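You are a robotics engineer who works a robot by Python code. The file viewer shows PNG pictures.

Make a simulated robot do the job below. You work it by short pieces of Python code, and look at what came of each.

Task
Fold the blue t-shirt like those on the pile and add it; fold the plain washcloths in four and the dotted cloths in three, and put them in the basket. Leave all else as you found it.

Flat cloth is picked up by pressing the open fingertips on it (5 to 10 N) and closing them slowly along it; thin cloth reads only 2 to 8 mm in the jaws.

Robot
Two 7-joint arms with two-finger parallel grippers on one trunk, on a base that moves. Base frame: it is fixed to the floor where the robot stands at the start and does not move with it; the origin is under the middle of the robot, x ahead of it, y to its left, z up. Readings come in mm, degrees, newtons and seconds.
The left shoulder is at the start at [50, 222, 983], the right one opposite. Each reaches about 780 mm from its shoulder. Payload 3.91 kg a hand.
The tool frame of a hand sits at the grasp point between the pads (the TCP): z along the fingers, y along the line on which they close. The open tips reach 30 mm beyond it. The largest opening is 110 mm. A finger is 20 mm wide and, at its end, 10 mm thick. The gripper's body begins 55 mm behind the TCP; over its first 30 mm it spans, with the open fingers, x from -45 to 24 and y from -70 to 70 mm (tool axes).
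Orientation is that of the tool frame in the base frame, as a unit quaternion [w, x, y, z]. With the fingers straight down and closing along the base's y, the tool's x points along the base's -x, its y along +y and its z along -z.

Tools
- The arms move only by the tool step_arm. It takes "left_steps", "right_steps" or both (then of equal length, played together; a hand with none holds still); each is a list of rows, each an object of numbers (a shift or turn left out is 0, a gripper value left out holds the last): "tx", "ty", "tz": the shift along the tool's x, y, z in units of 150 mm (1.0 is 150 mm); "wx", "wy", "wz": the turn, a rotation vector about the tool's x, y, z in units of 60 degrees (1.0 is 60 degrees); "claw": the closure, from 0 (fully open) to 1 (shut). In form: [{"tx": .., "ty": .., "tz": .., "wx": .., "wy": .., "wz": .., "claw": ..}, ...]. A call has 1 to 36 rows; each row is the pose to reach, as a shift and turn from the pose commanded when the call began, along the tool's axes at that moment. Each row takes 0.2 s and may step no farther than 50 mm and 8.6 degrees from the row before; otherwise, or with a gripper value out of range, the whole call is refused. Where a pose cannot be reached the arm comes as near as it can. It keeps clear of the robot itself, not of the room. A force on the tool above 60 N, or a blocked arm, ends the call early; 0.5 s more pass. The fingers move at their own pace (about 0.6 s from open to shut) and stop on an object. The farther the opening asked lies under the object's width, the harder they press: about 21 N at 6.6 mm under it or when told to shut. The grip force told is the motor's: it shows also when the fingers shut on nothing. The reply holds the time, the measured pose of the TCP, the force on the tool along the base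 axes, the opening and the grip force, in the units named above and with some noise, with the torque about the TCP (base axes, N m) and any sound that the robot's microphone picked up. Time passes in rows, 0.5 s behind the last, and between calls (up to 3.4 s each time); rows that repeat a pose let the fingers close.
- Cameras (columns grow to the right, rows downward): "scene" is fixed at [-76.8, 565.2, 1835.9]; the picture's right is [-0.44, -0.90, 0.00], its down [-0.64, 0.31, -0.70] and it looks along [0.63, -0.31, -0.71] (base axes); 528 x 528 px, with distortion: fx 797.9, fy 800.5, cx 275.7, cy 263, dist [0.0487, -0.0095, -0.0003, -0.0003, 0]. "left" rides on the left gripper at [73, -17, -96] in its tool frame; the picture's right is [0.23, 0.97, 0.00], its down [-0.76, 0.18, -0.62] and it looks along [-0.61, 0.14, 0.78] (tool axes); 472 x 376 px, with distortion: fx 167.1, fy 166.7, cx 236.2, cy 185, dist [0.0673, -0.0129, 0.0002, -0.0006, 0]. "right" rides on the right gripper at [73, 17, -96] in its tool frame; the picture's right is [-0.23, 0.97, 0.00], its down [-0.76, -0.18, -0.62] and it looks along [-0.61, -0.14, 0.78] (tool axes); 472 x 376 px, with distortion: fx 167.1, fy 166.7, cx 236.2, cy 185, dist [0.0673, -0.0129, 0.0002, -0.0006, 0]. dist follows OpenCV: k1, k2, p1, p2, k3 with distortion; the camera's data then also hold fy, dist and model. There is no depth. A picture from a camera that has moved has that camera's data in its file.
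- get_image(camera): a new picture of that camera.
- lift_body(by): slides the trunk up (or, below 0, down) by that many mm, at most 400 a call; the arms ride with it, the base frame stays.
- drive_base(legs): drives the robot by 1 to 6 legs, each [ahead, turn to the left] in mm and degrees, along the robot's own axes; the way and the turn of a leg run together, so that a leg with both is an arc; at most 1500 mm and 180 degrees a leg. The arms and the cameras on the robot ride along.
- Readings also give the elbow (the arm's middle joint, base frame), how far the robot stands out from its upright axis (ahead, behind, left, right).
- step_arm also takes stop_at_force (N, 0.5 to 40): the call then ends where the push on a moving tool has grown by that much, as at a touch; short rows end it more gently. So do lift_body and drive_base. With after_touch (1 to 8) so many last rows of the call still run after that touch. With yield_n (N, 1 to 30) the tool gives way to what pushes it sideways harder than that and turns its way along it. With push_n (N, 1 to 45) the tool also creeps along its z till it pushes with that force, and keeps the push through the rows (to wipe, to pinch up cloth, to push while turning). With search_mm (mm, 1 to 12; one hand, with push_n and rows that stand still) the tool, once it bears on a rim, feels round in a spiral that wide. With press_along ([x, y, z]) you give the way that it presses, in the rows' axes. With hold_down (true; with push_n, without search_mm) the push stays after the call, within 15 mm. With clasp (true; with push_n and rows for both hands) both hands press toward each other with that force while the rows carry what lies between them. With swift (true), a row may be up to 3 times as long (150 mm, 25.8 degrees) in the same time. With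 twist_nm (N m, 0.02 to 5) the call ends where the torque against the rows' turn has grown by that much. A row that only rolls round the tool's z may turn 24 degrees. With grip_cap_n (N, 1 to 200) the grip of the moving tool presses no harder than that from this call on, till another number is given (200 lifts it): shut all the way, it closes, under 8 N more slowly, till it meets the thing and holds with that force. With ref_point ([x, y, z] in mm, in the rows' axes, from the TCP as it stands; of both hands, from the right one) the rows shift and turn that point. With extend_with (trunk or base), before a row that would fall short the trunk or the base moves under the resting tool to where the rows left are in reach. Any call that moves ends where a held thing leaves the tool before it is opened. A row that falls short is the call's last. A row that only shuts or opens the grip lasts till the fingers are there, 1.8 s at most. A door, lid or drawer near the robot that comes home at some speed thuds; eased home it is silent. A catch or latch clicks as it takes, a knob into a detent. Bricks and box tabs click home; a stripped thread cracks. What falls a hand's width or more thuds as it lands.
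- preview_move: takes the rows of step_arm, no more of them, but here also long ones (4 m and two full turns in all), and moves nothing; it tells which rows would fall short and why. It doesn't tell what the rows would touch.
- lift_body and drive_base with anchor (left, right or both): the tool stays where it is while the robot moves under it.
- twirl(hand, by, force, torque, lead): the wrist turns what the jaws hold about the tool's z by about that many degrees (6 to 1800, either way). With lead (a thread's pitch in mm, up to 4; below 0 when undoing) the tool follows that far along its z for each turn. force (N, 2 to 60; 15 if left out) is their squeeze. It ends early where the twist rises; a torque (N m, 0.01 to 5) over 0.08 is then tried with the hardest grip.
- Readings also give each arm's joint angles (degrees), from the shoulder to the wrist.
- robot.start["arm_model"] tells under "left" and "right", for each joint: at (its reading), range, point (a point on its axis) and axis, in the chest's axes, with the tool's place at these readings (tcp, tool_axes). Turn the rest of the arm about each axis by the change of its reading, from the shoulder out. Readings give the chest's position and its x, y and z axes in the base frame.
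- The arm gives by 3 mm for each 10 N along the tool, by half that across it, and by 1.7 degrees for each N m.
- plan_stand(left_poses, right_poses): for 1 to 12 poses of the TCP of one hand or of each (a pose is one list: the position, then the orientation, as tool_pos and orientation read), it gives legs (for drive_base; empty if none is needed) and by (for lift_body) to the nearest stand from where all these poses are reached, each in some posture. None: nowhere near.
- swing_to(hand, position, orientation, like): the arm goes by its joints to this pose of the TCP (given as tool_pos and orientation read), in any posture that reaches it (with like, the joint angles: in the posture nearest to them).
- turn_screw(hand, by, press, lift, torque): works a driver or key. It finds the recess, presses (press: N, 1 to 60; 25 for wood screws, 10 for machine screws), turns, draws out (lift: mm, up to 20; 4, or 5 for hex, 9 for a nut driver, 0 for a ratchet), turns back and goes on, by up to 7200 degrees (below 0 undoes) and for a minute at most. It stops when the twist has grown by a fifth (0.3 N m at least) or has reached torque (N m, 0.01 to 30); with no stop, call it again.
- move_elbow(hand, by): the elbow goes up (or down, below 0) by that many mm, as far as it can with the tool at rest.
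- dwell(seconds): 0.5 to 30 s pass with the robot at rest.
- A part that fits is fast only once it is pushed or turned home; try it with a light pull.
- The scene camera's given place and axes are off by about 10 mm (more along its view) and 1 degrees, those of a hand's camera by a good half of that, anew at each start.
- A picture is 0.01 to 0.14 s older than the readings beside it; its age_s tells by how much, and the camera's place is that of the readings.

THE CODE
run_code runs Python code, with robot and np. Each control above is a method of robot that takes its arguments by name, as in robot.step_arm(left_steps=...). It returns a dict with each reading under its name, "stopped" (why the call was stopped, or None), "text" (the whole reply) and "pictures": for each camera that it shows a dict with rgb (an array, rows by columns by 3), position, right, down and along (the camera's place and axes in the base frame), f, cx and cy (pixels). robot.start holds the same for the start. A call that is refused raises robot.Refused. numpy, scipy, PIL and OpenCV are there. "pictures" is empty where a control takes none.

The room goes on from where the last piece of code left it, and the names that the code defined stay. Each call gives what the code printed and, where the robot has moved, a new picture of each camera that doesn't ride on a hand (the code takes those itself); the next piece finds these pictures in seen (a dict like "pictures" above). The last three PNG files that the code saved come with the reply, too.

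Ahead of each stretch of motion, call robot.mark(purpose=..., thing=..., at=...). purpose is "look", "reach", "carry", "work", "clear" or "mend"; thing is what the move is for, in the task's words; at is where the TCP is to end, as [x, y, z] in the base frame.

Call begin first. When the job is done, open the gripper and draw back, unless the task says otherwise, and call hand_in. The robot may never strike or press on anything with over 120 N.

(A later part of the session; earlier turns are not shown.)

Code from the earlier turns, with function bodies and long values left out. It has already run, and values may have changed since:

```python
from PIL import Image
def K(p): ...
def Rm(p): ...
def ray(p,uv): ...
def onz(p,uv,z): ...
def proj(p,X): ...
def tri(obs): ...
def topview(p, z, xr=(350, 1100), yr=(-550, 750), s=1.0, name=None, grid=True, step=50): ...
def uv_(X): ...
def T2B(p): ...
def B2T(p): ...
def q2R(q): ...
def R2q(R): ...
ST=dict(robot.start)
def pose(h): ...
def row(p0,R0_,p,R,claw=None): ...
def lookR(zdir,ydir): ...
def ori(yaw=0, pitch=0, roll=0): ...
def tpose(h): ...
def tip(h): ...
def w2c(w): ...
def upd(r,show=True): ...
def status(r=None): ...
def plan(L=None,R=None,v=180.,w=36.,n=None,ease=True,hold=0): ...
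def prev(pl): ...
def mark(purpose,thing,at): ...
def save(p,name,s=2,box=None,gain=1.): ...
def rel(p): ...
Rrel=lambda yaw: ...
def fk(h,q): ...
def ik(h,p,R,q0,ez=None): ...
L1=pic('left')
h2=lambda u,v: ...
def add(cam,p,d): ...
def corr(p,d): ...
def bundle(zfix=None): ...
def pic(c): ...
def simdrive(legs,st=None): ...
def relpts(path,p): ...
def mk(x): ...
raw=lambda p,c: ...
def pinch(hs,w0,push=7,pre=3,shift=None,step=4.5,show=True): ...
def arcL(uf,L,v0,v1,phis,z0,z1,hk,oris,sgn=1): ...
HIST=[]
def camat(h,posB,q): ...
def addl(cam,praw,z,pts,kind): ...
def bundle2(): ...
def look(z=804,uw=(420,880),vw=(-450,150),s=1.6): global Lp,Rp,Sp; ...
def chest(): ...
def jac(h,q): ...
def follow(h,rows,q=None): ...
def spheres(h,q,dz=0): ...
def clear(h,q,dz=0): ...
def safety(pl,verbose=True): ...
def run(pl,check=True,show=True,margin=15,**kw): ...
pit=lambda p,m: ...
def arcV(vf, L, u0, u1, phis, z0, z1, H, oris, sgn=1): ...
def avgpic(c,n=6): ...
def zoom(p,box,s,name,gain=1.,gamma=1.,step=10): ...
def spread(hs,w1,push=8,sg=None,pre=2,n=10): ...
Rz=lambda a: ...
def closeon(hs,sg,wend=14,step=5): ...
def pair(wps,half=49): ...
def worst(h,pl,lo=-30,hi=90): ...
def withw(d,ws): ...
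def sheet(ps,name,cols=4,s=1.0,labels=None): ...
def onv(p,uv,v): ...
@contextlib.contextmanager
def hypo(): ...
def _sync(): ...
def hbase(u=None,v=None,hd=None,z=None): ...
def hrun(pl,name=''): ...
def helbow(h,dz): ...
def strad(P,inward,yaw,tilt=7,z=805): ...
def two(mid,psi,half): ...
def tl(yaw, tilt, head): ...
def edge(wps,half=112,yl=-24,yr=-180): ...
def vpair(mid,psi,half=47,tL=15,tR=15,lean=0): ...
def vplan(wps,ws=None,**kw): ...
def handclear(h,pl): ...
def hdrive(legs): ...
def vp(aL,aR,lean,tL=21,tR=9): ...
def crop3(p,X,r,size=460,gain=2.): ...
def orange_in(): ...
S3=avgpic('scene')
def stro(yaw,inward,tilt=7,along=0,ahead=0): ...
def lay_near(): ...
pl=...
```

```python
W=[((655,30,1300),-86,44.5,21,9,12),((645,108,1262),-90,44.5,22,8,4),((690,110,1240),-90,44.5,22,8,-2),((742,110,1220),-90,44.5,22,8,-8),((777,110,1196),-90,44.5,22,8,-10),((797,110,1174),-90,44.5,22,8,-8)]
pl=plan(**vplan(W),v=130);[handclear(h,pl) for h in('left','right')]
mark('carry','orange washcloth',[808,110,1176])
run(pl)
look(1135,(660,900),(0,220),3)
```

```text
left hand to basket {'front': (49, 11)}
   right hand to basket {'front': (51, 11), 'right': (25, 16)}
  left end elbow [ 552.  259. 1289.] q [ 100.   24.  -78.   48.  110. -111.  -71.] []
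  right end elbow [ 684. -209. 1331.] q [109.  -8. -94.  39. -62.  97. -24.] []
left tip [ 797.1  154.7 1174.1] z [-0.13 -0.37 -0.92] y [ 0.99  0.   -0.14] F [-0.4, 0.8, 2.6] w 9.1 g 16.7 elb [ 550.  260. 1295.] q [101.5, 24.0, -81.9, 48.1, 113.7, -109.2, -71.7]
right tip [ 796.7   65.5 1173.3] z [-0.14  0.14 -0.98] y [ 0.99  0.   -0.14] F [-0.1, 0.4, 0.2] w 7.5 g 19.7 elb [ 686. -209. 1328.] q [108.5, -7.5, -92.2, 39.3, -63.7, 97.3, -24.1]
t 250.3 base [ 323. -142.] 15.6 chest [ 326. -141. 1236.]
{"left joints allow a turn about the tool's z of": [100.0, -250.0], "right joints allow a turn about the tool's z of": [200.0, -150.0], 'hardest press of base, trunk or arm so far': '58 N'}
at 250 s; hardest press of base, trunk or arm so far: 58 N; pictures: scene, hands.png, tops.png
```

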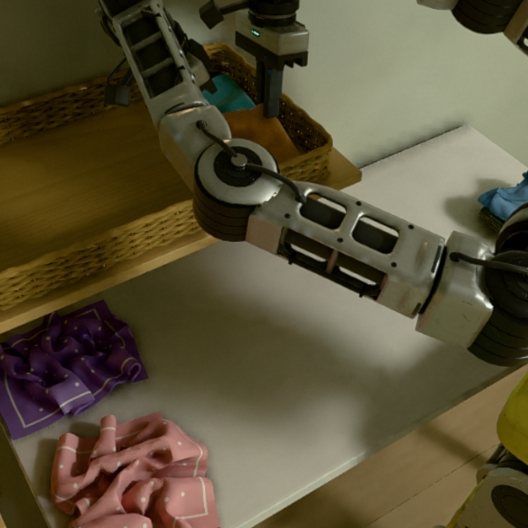

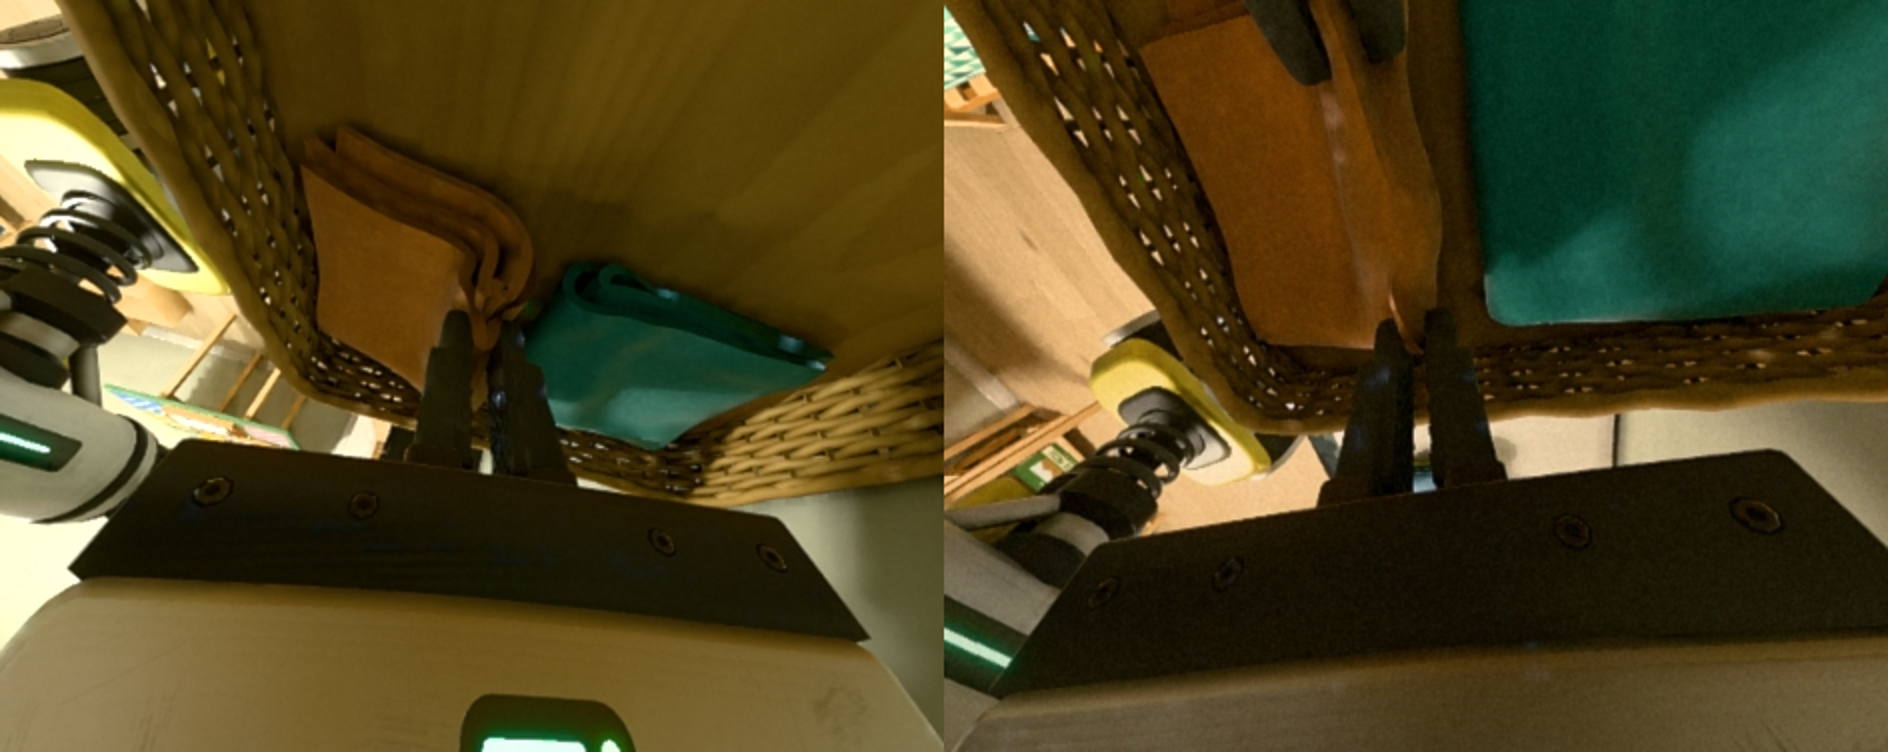

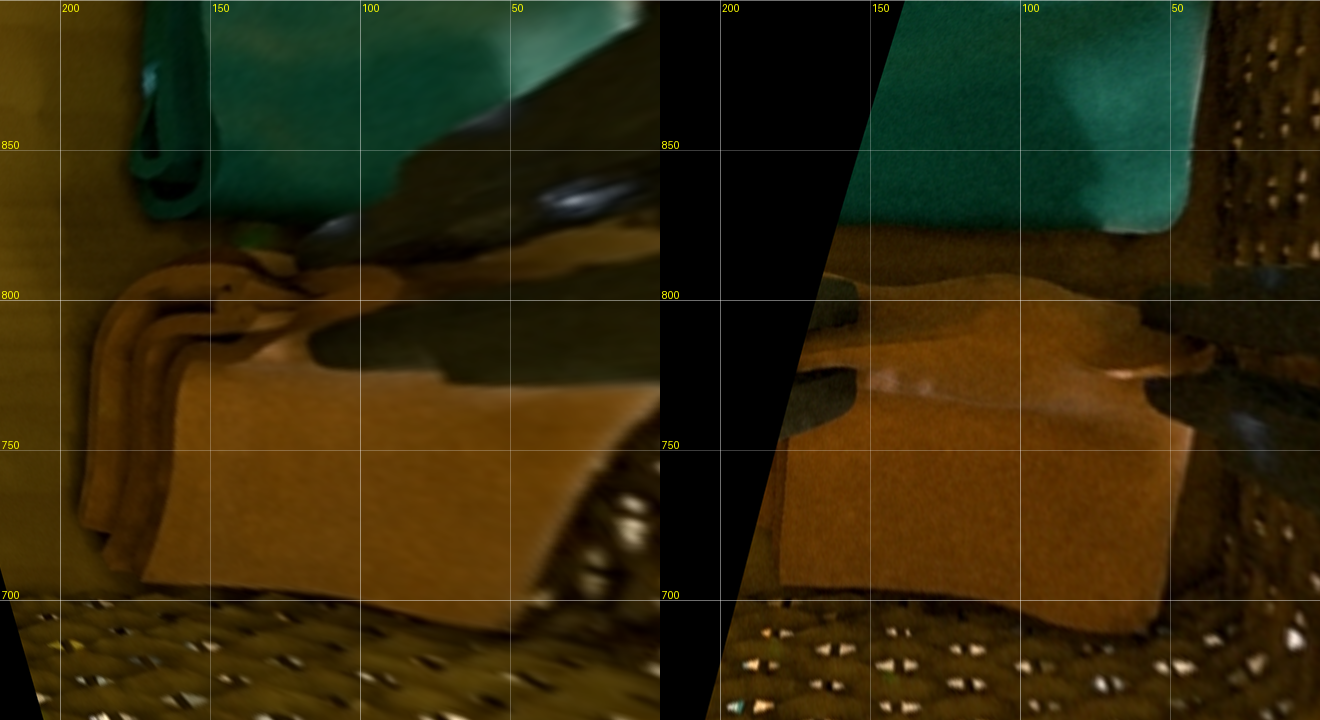

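```python
W=[((809,106,1153),-90,44.5,22,8,-8),((818,103,1143),-90,44.5,22,8,-8),((824,103,1143),-90,44.5,22,8,-8)]
pl=plan(**vplan(W),v=60);[handclear(h,pl) for h in('left','right')]
run(pl)
look(1135,(660,1000),(0,220),2.6)
```

```text
left hand to basket {}
   right hand to basket {'right': (13, 4)}
  left end elbow [ 570.  232. 1284.] q [  99.   18.  -83.   38.  112. -107.  -78.] []
  right end elbow [ 689. -204. 1310.] q [105.  -8. -94.  34. -66.  96. -30.] []
left tip [ 822.9  146.9 1143.9] z [-0.13 -0.37 -0.92] y [ 0.99 -0.01 -0.14] F [-2.5, 2.3, 2.0] w 9.2 g 17.5 elb [ 571.  231. 1283.] q [98.8, 17.2, -82.6, 37.2, 110.7, -107.8, -78.0]
right tip [ 823.6   58.5 1143.8] z [-0.13  0.14 -0.98] y [ 0.99  0.   -0.13] F [-1.0, 1.1, 0.6] w 7.5 g 19.7 elb [ 688. -203. 1310.] q [105.0, -8.6, -94.0, 33.6, -65.8, 96.1, -29.8]
t 251.9 base [ 323. -142.] 15.6 chest [ 326. -141. 1236.]
{"left joints allow a turn about the tool's z of": [90.0, -250.0], "right joints allow a turn about the tool's z of": [210.0, -140.0], 'hardest press of base, trunk or arm so far': '58 N'}
at 252 s; hardest press of base, trunk or arm so far: 58 N; pictures: scene, hands.png, tops.png
```

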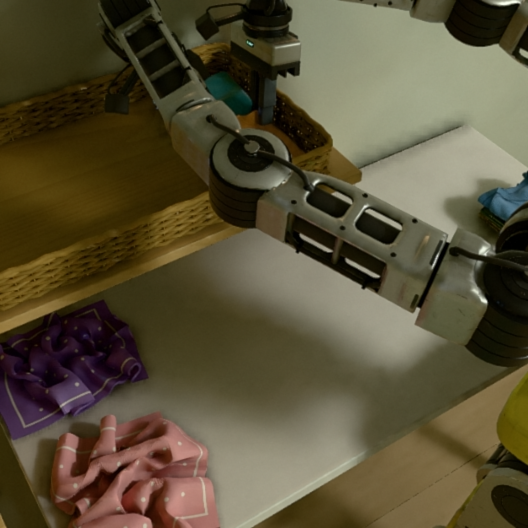

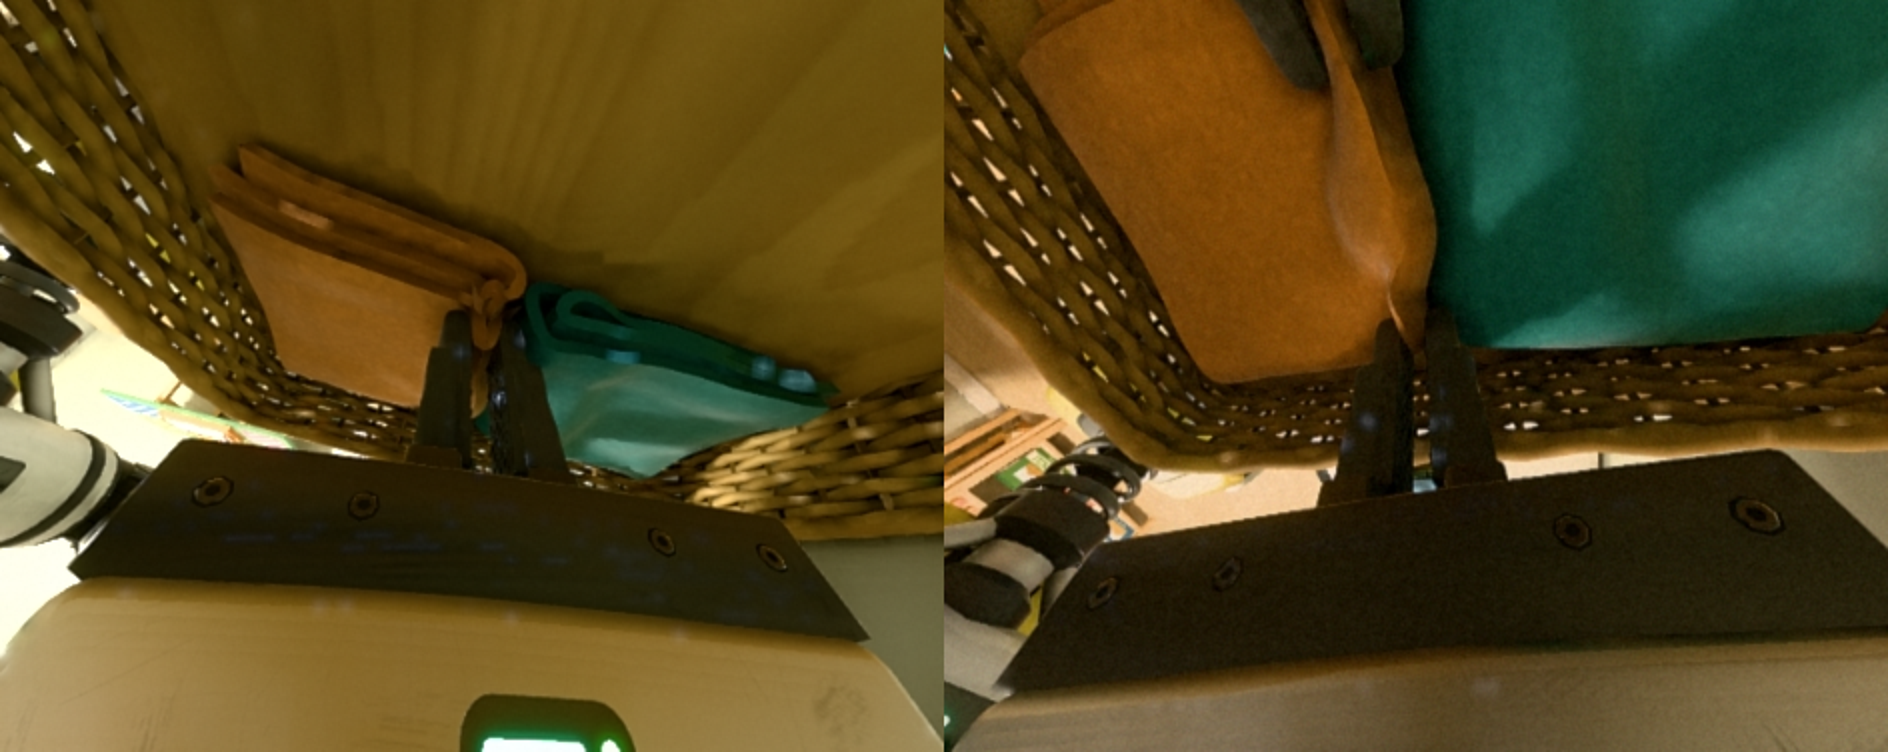

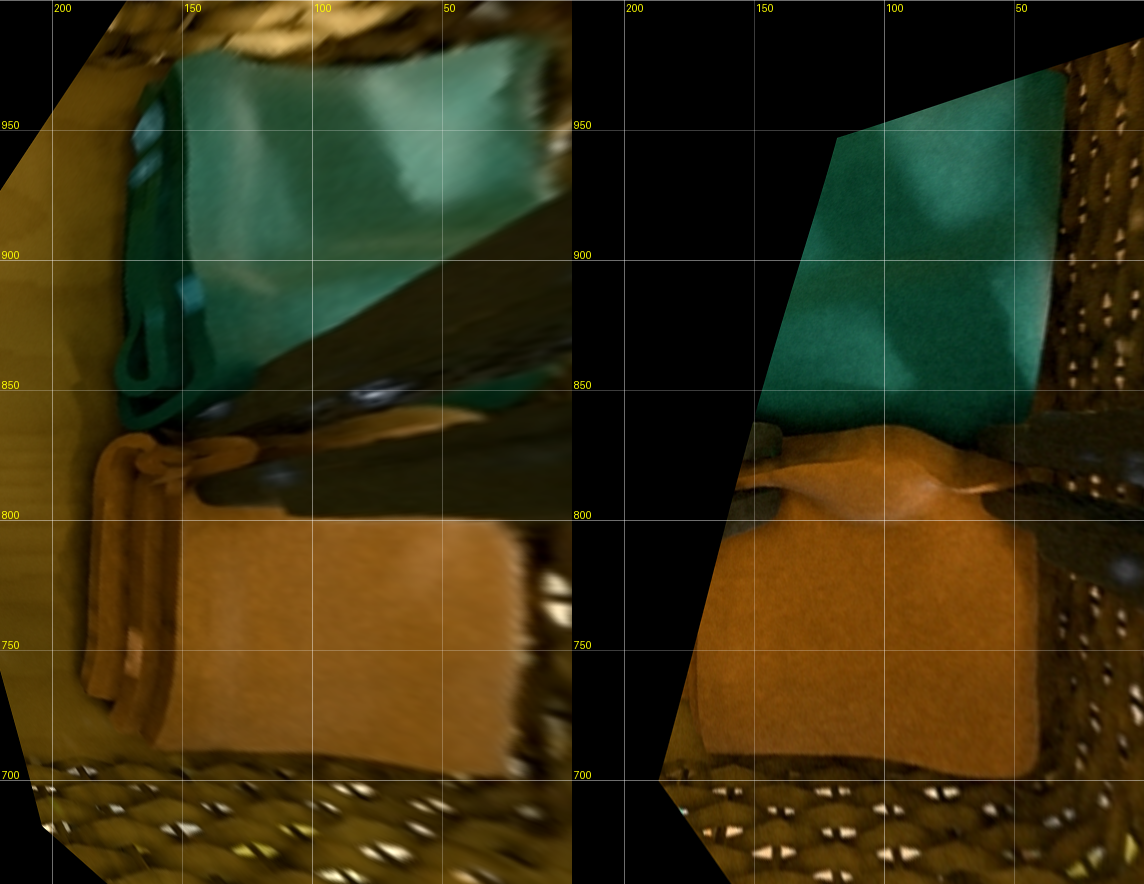

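```python
W=[((822,103,1144),-90,44.5,22,8,-8),((818,103,1146),-90,44.5,22,8,-7),((823,103,1158),-90,44.5,22,8,-5),((832,104,1168),-90,44.5,22,8,-2),((815,110,1215),-90,48,21,9,10)]
pl=plan(**vplan(W,[13,24,24,24,24]),v=60);[handclear(h,pl) for h in('left','right')]
mark('clear','orange washcloth',[812,110,1243])
run(pl)
look(1138,(660,1000),(0,220),2.6)
```

```text
left hand to basket {}
   right hand to basket {'right': (13, 1)}
  left end elbow [ 519.  292. 1305.] q [104.  32. -78.  62. 109. -97. -71.] []
  right end elbow [ 681. -238. 1368.] q [117.  -3. -95.  54. -72.  89. -18.] []
left tip [ 815.7  158.6 1214.4] z [ 0.16 -0.36 -0.92] y [0.98 0.   0.18] F [1.0, 1.7, 0.0] w 24.2 g 0.0 elb [ 518.  294. 1307.] q [104.9, 32.5, -79.4, 62.8, 110.5, -96.1, -71.2]
right tip [ 815.3   62.1 1214.4] z [ 0.17  0.15 -0.97] y [0.98 0.   0.17] F [-0.3, 1.7, 0.0] w 23.5 g 0.0 elb [ 679. -237. 1370.] q [117.4, -2.6, -96.4, 54.2, -70.0, 88.4, -17.9]
t 254.2 base [ 323. -142.] 15.6 chest [ 326. -141. 1236.]
{"left joints allow a turn about the tool's z of": [100.0, -250.0], "right joints allow a turn about the tool's z of": [200.0, -150.0], 'hardest press of base, trunk or arm so far': '58 N'}
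at 254 s; hardest press of base, trunk or arm so far: 58 N; pictures: scene, hands.png, tops.png
```

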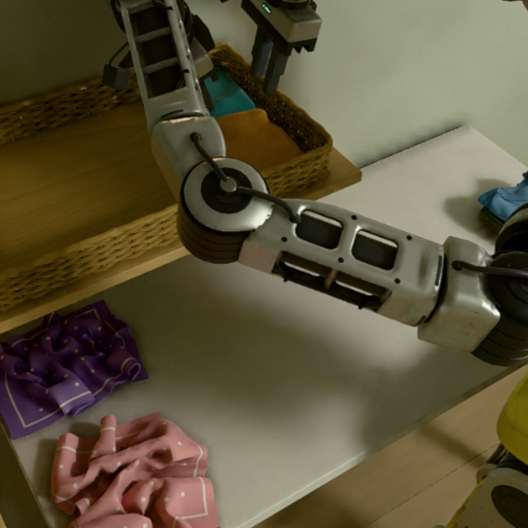

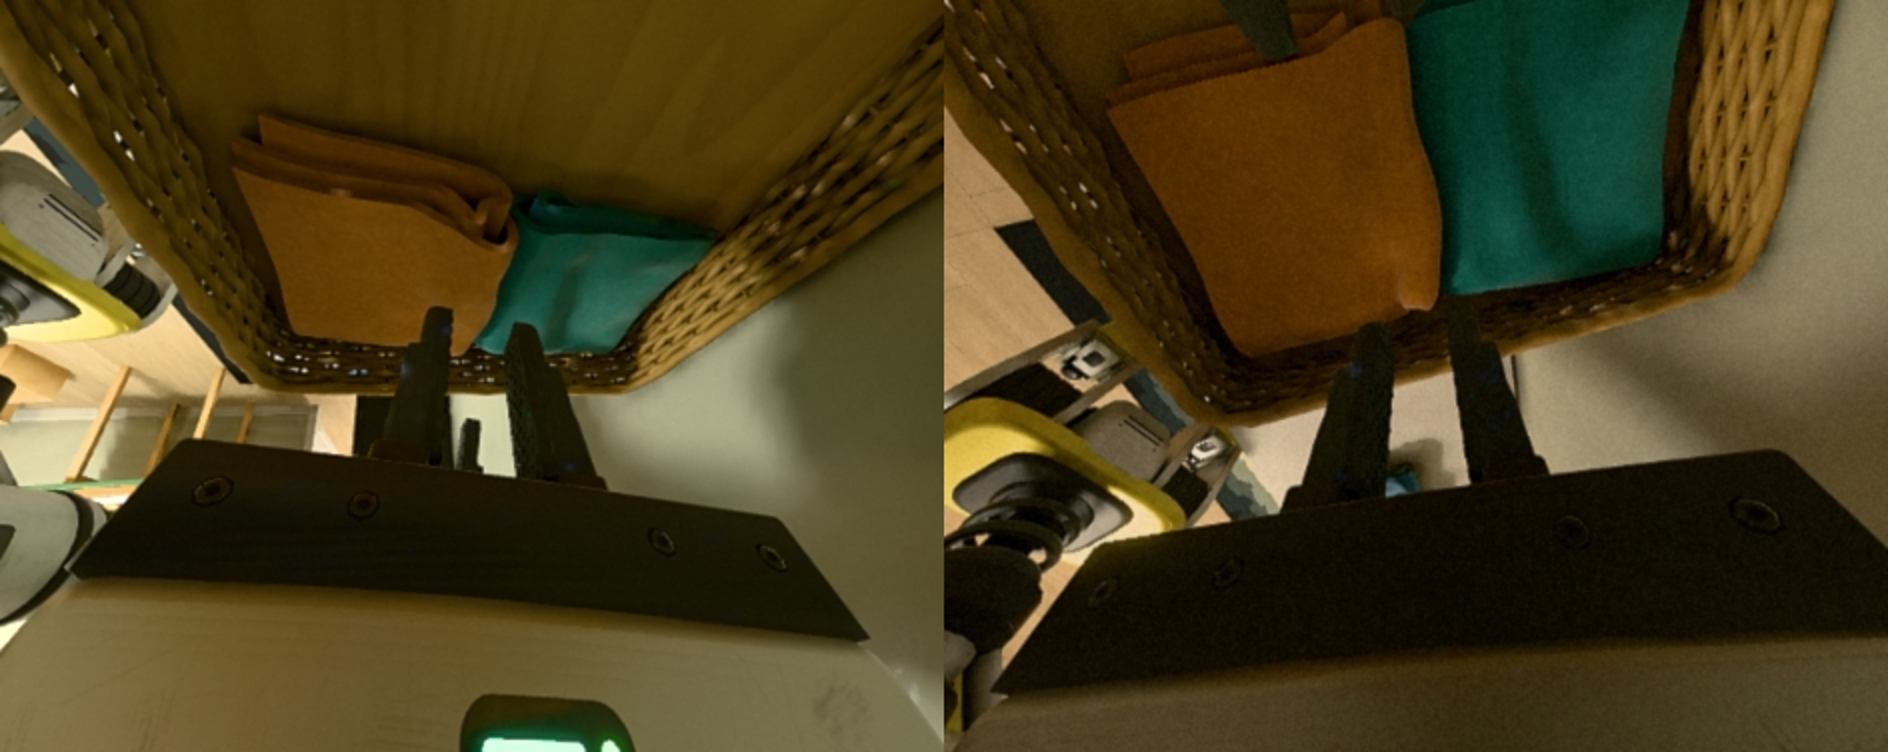

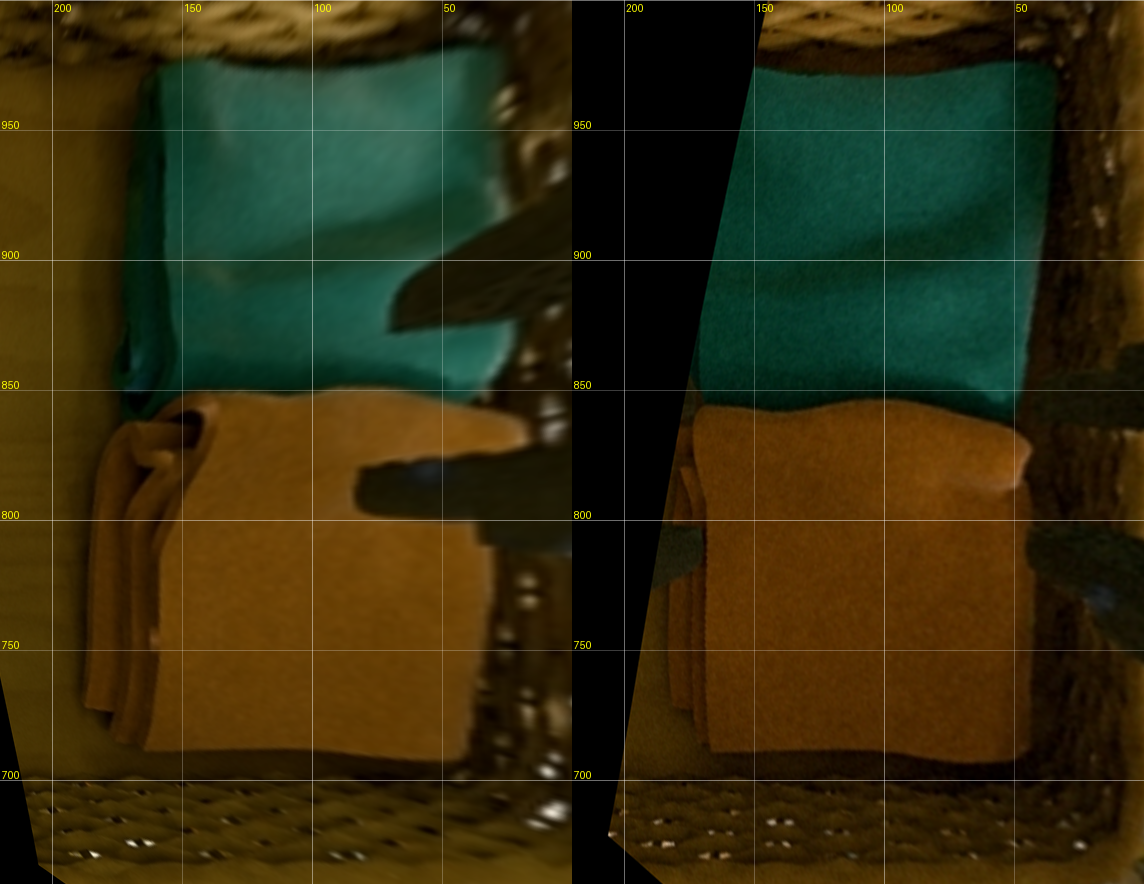

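```python
Lq,Rq=avgpic('left'),avgpic('right')
zoom(Lq,(100,40,380,200),6,'z1.png',gain=2,gamma=.85)
zoom(Rq,(70,0,380,190),5.5,'z2.png',gain=2.2,gamma=.85)
```

```text
at 254 s; hardest press of base, trunk or arm so far: 58 N; pictures: z1.png, z2.png
```

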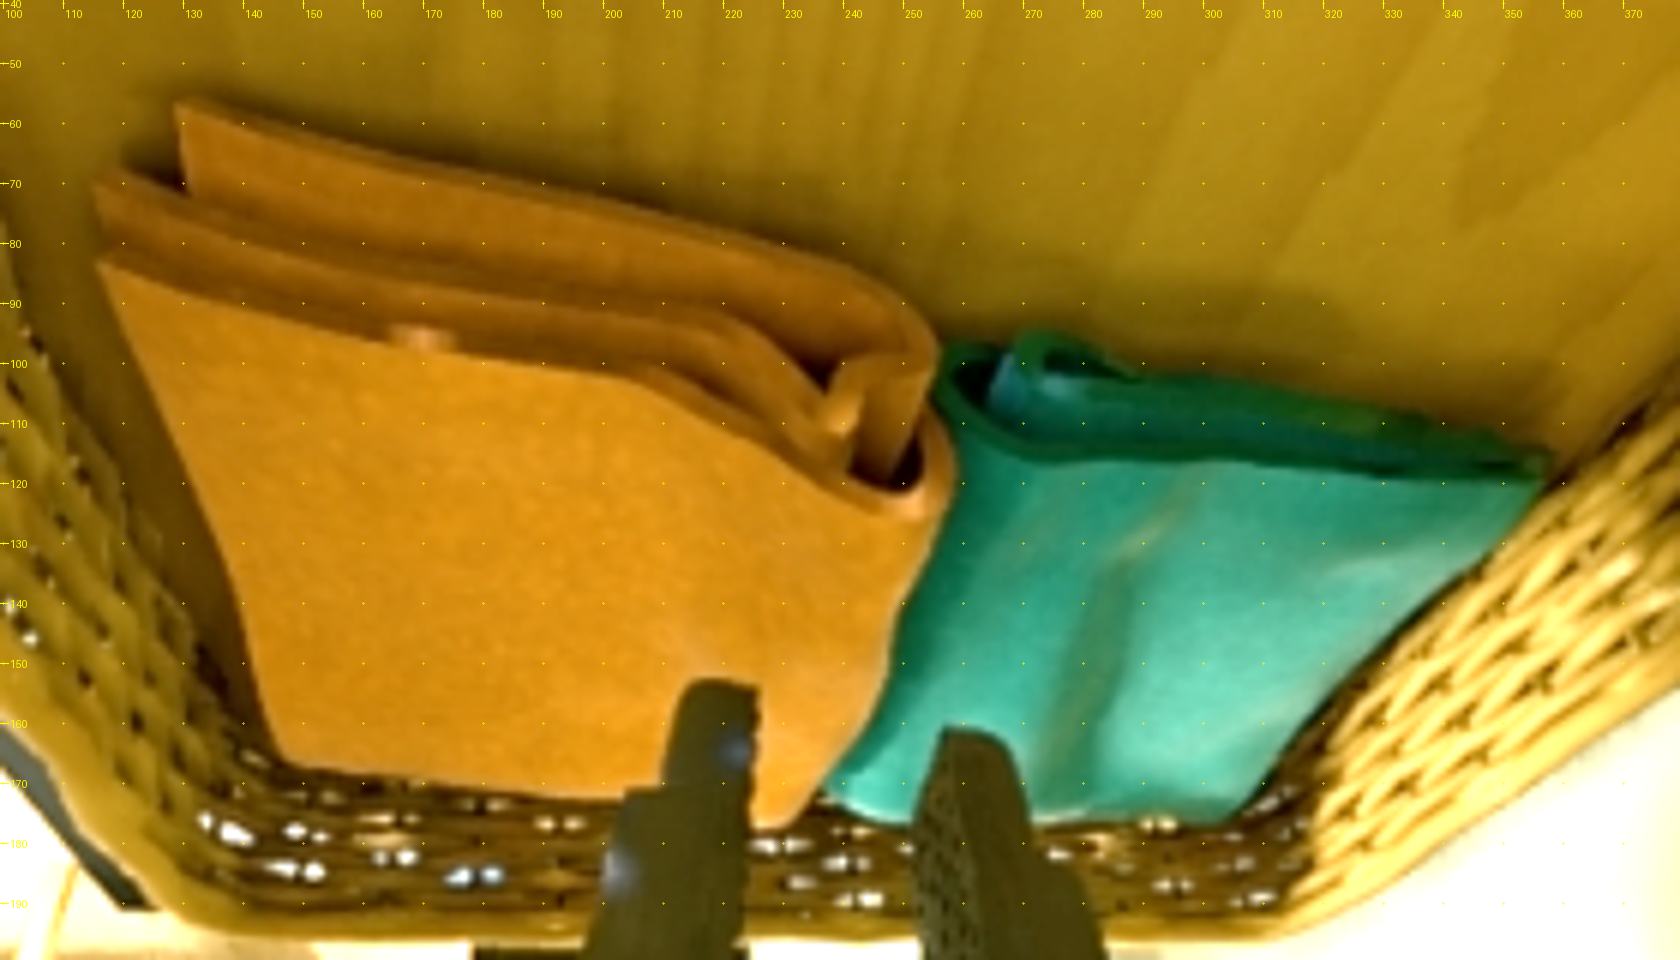

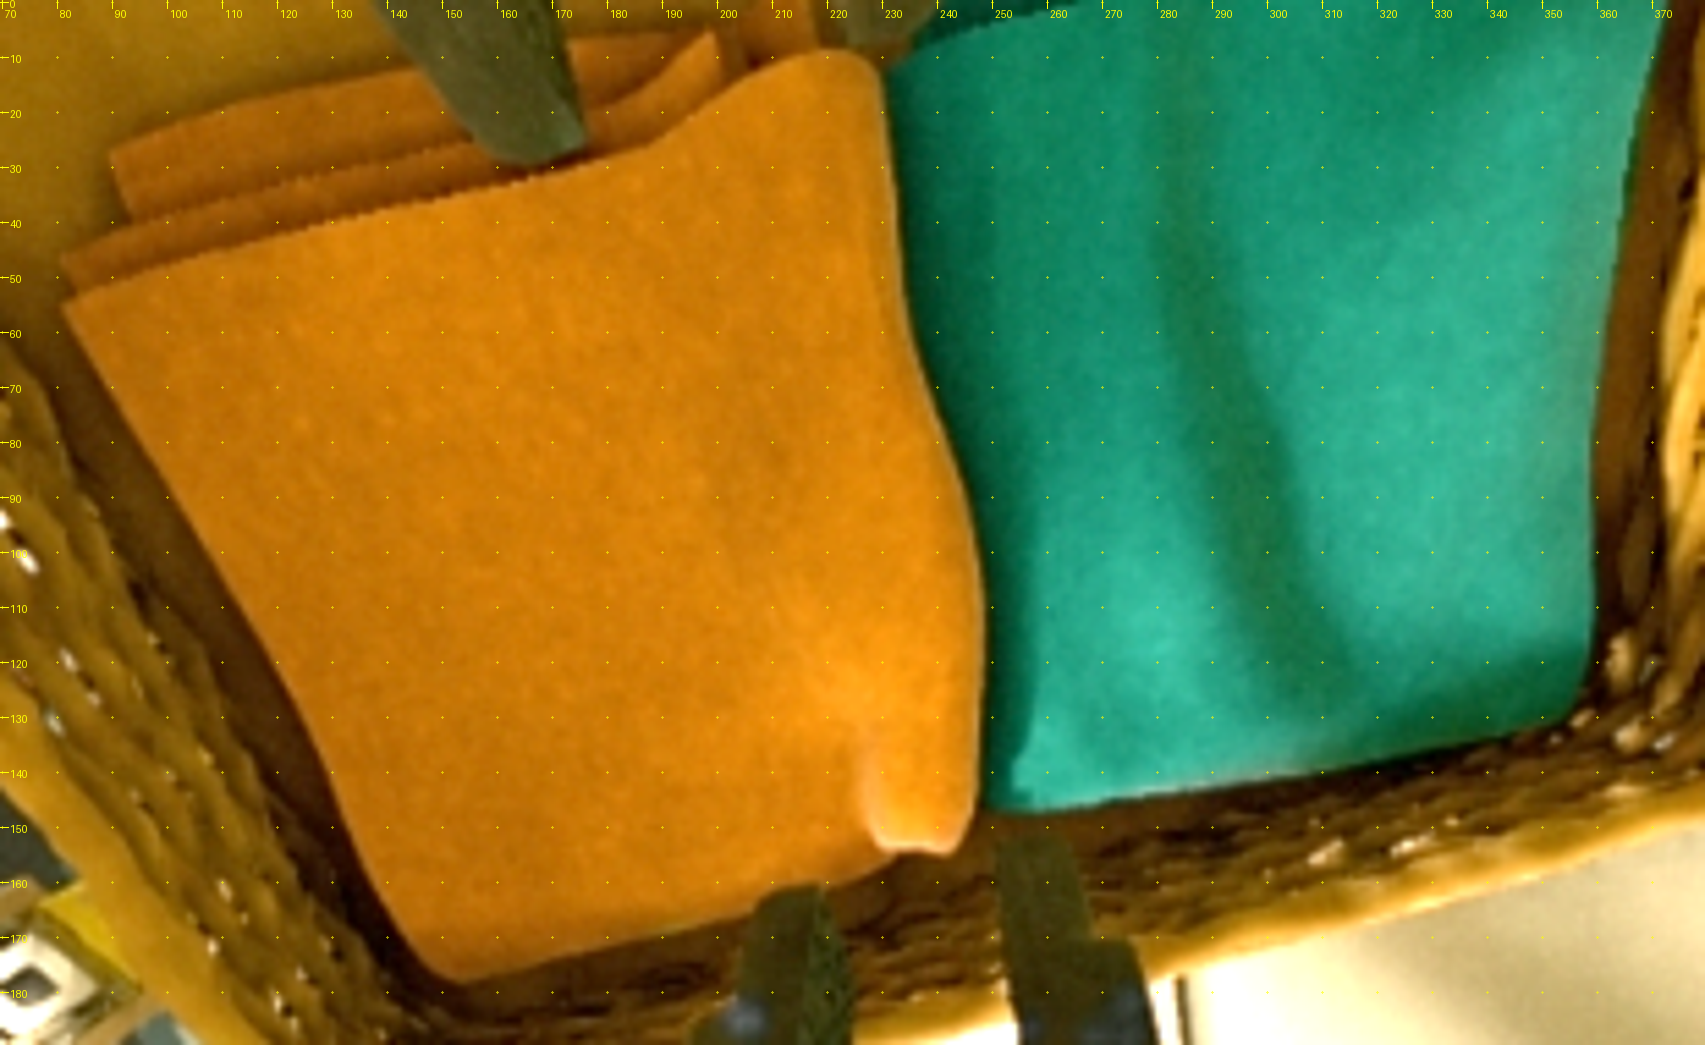

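```python
for n,a,b in [('apexL',(251,124),(223,9)),('topcorner',(115.5,83),(81,55)),('2nd',(115,70),(80.5,47)),('3rd',(128.5,57),(89,27)),('right',(147,166.5),(152,178)),('apexR',(229,177),(238,155))]:
    print(n,tri([(Lq,a),(Rq,b)]))
```

```text
apexL (array([ 832.5,  163.3, 1167.7]), [np.float64(2.3), np.float64(2.3)])
topcorner (array([ 712.1,  166. , 1140. ]), [np.float64(0.1), np.float64(0.1)])
2nd (array([ 712.5,  172.6, 1133.2]), [np.float64(0.4), np.float64(0.4)])
3rd (array([ 725.8,  183.7, 1131.1]), [np.float64(0.1), np.float64(0.1)])
right (array([ 710.1,   44.6, 1139. ]), [np.float64(1.8), np.float64(1.8)])
apexR (array([ 824.4,   52.3, 1159.6]), [np.float64(3.6), np.float64(3.6)])
at 254 s; hardest press of base, trunk or arm so far: 58 N; pictures: none, as the robot has not moved
```

```python
W=[((815,108,1176),-90,45,21,9,2),((818,108,1145),-90,45,21,9,0),((806,108,1143.5),-90,45,21,9,0),((806,108,1143.5),-90,45,21,9,0),((803,108,1165),-90,45,21,9,2),((790,112,1218),-90,48,21,9,10)]
pl=plan(**vplan(W,[10,10,10,10,10,14]),v=50);[handclear(h,pl) for h in('left','right')]
mark('work','orange washcloth',[806,108,1173])
run(pl)
look(1138,(660,1000),(0,220),2.6)
```

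```text
left hand to basket {'front': (53, 9)}
   right hand to basket {'front': (59, 9), 'right': (17, 9)}
  left end elbow [ 500.  310. 1305.] q [105.  37. -79.  71. 112. -96. -68.] ['basketfront:hand 57 (row 9)']
  right end elbow [ 678. -244. 1378.] q [119.  -1. -96.  60. -69.  88. -13.] ['basketfront:hand 58 (row 9)']
left tip [ 789.7  159.4 1218. ] z [ 0.17 -0.36 -0.92] y [0.98 0.   0.18] F [0.1, 1.7, -1.3] w 14.1 g 0.0 elb [ 498.  311. 1306.] q [105.6, 37.7, -79.5, 71.2, 112.2, -95.7, -67.5]
right tip [ 790.4   64.1 1218.6] z [ 0.17  0.16 -0.97] y [0.99 0.   0.17] F [1.2, 0.0, -1.4] w 13.4 g 0.0 elb [ 679. -243. 1377.] q [118.6, -1.5, -94.9, 60.1, -70.1, 88.5, -12.9]
t 258.0 base [ 323. -142.] 15.6 chest [ 326. -141. 1236.]
{"left joints allow a turn about the tool's z of": [100.0, -250.0], "right joints allow a turn about the tool's z of": [210.0, -160.0], 'hardest press of base, trunk or arm so far': '58 N'}
at 258 s; hardest press of base, trunk or arm so far: 58 N; pictures: scene, hands.png, tops.png
```

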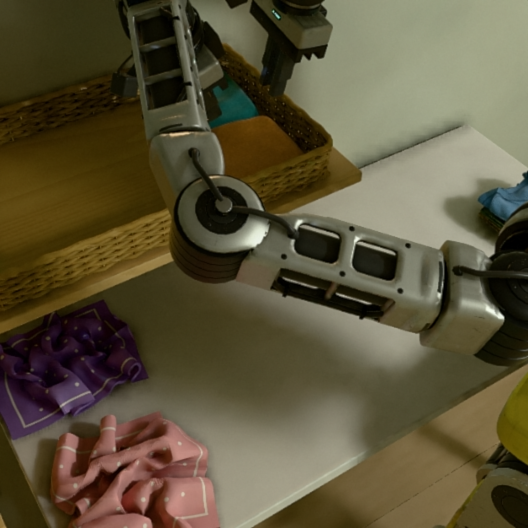

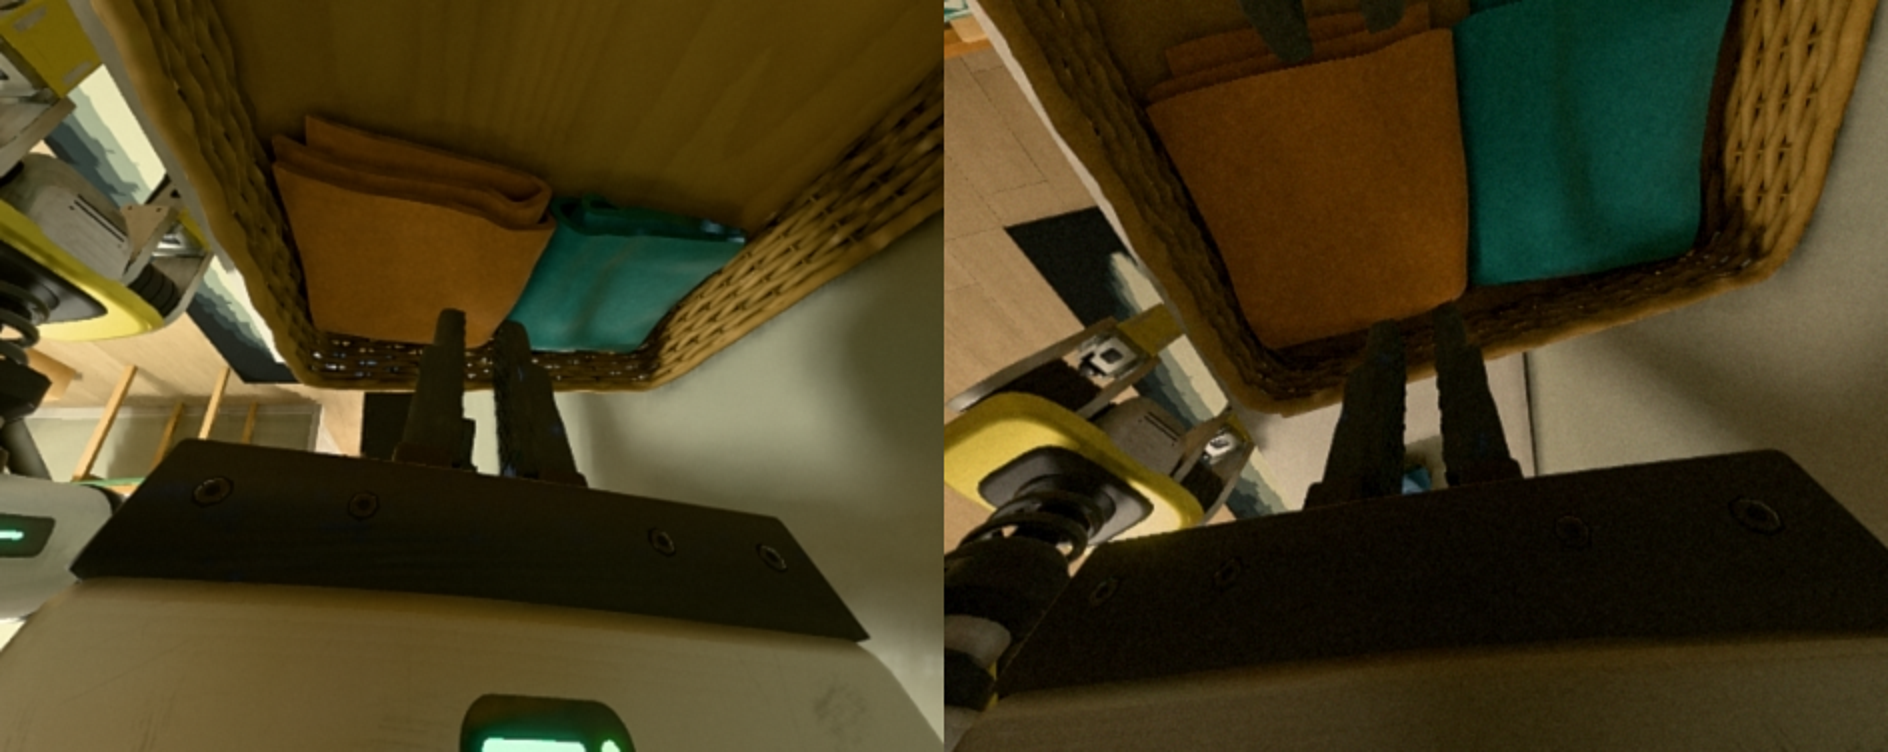

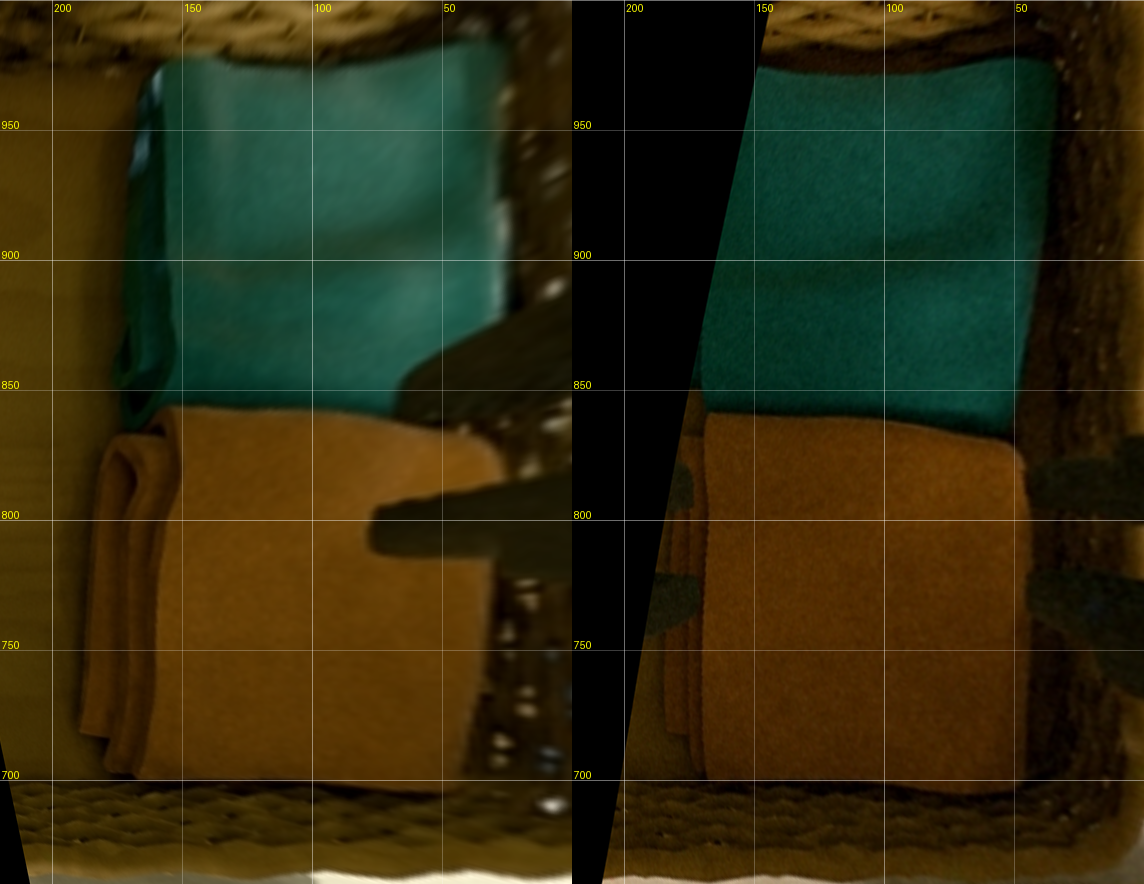

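```python
def pink_in():
    return plan(L=[([660,60,1225],ori(-95,8,-10),30),([560,150,1190],ori(-92,0,0),60),([545,280,1050],ori(-90,0,0),90),([570,340,900],ori(-90,0,0),108)],
                R=[([680,-130,1220],ori(-100,8,4),16),([610,-220,1170],ori(-115,5,0),18),([570,-300,1050],ori(-140,0,0),22),([550,-330,930],ori(-165,0,0),26)],v=240,w=40)
with hypo():
    hdrive([[-83,-15.6]]); print(chest()[0].round(0),tip('left').round(0))
    pl=pink_in();print(worst('left',pl));[handclear(h,pl) for h in('left','right')]
    print(np.array([clear('left',q)[1] for q in follow('left',pl['left_steps'])]).round(0)[::2].tolist()); hrun(pl,'in')
    pl=plan(L=[([580,347,803],ori(-90),108)]);hrun(pl,'press')
    pl=plan(L=[([590,100,803],ori(-90),108),([610,-150,803],ori(-85),108)]);hrun(pl,'slide')
a=np.hstack([np.array(topview(p,804,(440,760),(270,560),2.2,step=20)) for p in (S3,HIST[12]['left'],L1)]); Image.fromarray((np.clip(a/255*1.6,0,1)**.85*255).astype(np.uint8)).save('z1.png')
```

```text
[ 244. -152. 1236.] [ 771.   13. 1218.]
[99, 106, 117, 121, 115, 114, 104, 90, 67, 59, 58, 48, 39, 37, 51, 48]
   left hand to basket {'front': (38, 2), 'right': (33, 1)}
   right hand to basket {}
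[[523.0, 247.0, 1308.0], [478.0, 291.0, 1315.0], [433.0, 324.0, 1308.0], [387.0, 349.0, 1284.0], [327.0, 366.0, 1250.0], [278.0, 368.0, 1231.0], [268.0, 367.0, 1229.0], [296.0, 368.0, 1229.0]]
-- in rows 16
  left end elbow [ 304.  368. 1229.] q [  90.   92. -112.  101.   85.  -68.  -80.] ['shelf:hand 41 (row 13)', 'basketfront:hand 54 (row 13)']
  right end elbow [ 500. -588. 1269.] q [ 102.   49. -124.  132. -101.   66.   68.] []
   ! left err 0 margins [53. 48. 35. 22. 48.  1. 92.]
-- press rows 4
  left end elbow [ 363.  360. 1213.] q [  79.   79. -121.   87.   90.  -49.  -81.] ['shelf:wrist 47 (row 1)', 'basketfront:wrist 59 (row 1)']
-- slide rows 15
  left end elbow [ 572.  113. 1136.] q [  71.   12. -109.   91.   70.  -68.    1.] ['shelf:elbow 35 (row 15)', 'basketfront:elbow 46 (row 15)']
at 258 s; hardest press of base, trunk or arm so far: 58 N; pictures: z1.png
```

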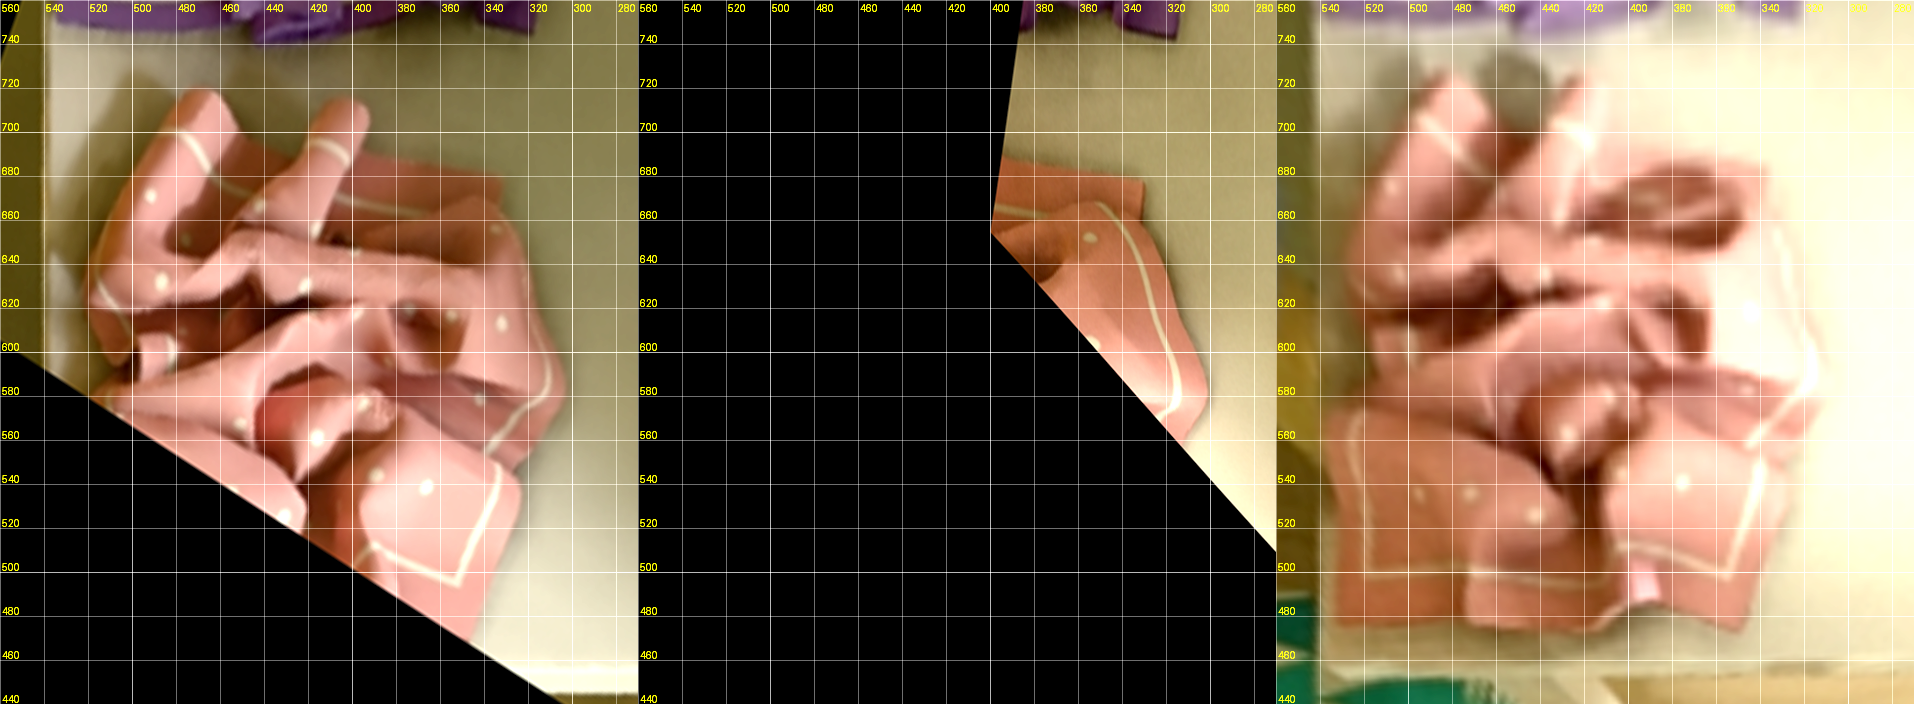

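```python
mark('reach','pink dotted cloth',[580,345,833])
upd(robot.drive_base(legs=[[-83,-15.6]]),False)
pl=plan(L=[([660,30,1225],ori(-95,8,-10),30),([565,60,1180],ori(-92,3,0),60),([555,150,1010],ori(-90,3,0),85),([565,280,895],ori(-90,3,0),104),([578,343,872],ori(-90,0,0),108)],
       R=[([680,-130,1220],ori(-100,8,4),16),([610,-220,1170],ori(-115,5,0),18),([570,-300,1050],ori(-140,0,0),22),([550,-325,960],ori(-158,0,0),24),([548,-330,930],ori(-165,0,0),26)],v=240,w=40)
print(worst('left',pl));[handclear(h,pl) for h in('left','right')]
run(pl)
look(806,(440,760),(250,560),2.8)
```

```text
[100, 105, 119, 118, 111, 104, 91, 68, 56, 51, 39, 36, 37, 50, 63, 57, 34, 30]
   left hand to basket {'front': (37, 2), 'right': (33, 1)}
   right hand to basket {}
  left end elbow [ 324.  366. 1225.] q [  82.   87. -110.   96.   87.  -63.  -81.] ['shelf:wrist 39 (row 18)', 'basketfront:hand 53 (row 10)']
  right end elbow [ 498. -589. 1268.] q [ 102.   49. -124.  133. -101.   67.   68.] []
left tip [578.6 343.2 871.8] z [ 0. -0. -1.] y [ 1. -0.  0.] F [-0.1, 2.0, 0.9] w 108.1 g 0.1 elb [ 323.  367. 1224.] q [77.8, 87.5, -105.2, 96.2, 86.3, -62.7, -80.7]
right tip [ 547.7 -330.2  929.9] z [-0.01 -0.   -1.  ] y [ 0.26 -0.97 -0.  ] F [-0.6, 1.7, 1.3] w 25.4 g 0.0 elb [ 498. -589. 1267.] q [101.7, 49.3, -123.6, 132.3, -101.0, 66.8, 68.2]
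t 263.6 base [ 242. -150.] 0.2 chest [ 243. -152. 1236.]
{"left joints allow a turn about the tool's z of": [90.0, -250.0], "right joints allow a turn about the tool's z of": [100.0, -240.0], 'hardest press of base, trunk or arm so far': '58 N'}
at 264 s; hardest press of base, trunk or arm so far: 58 N; pictures: scene, hands.png, tops.png
```

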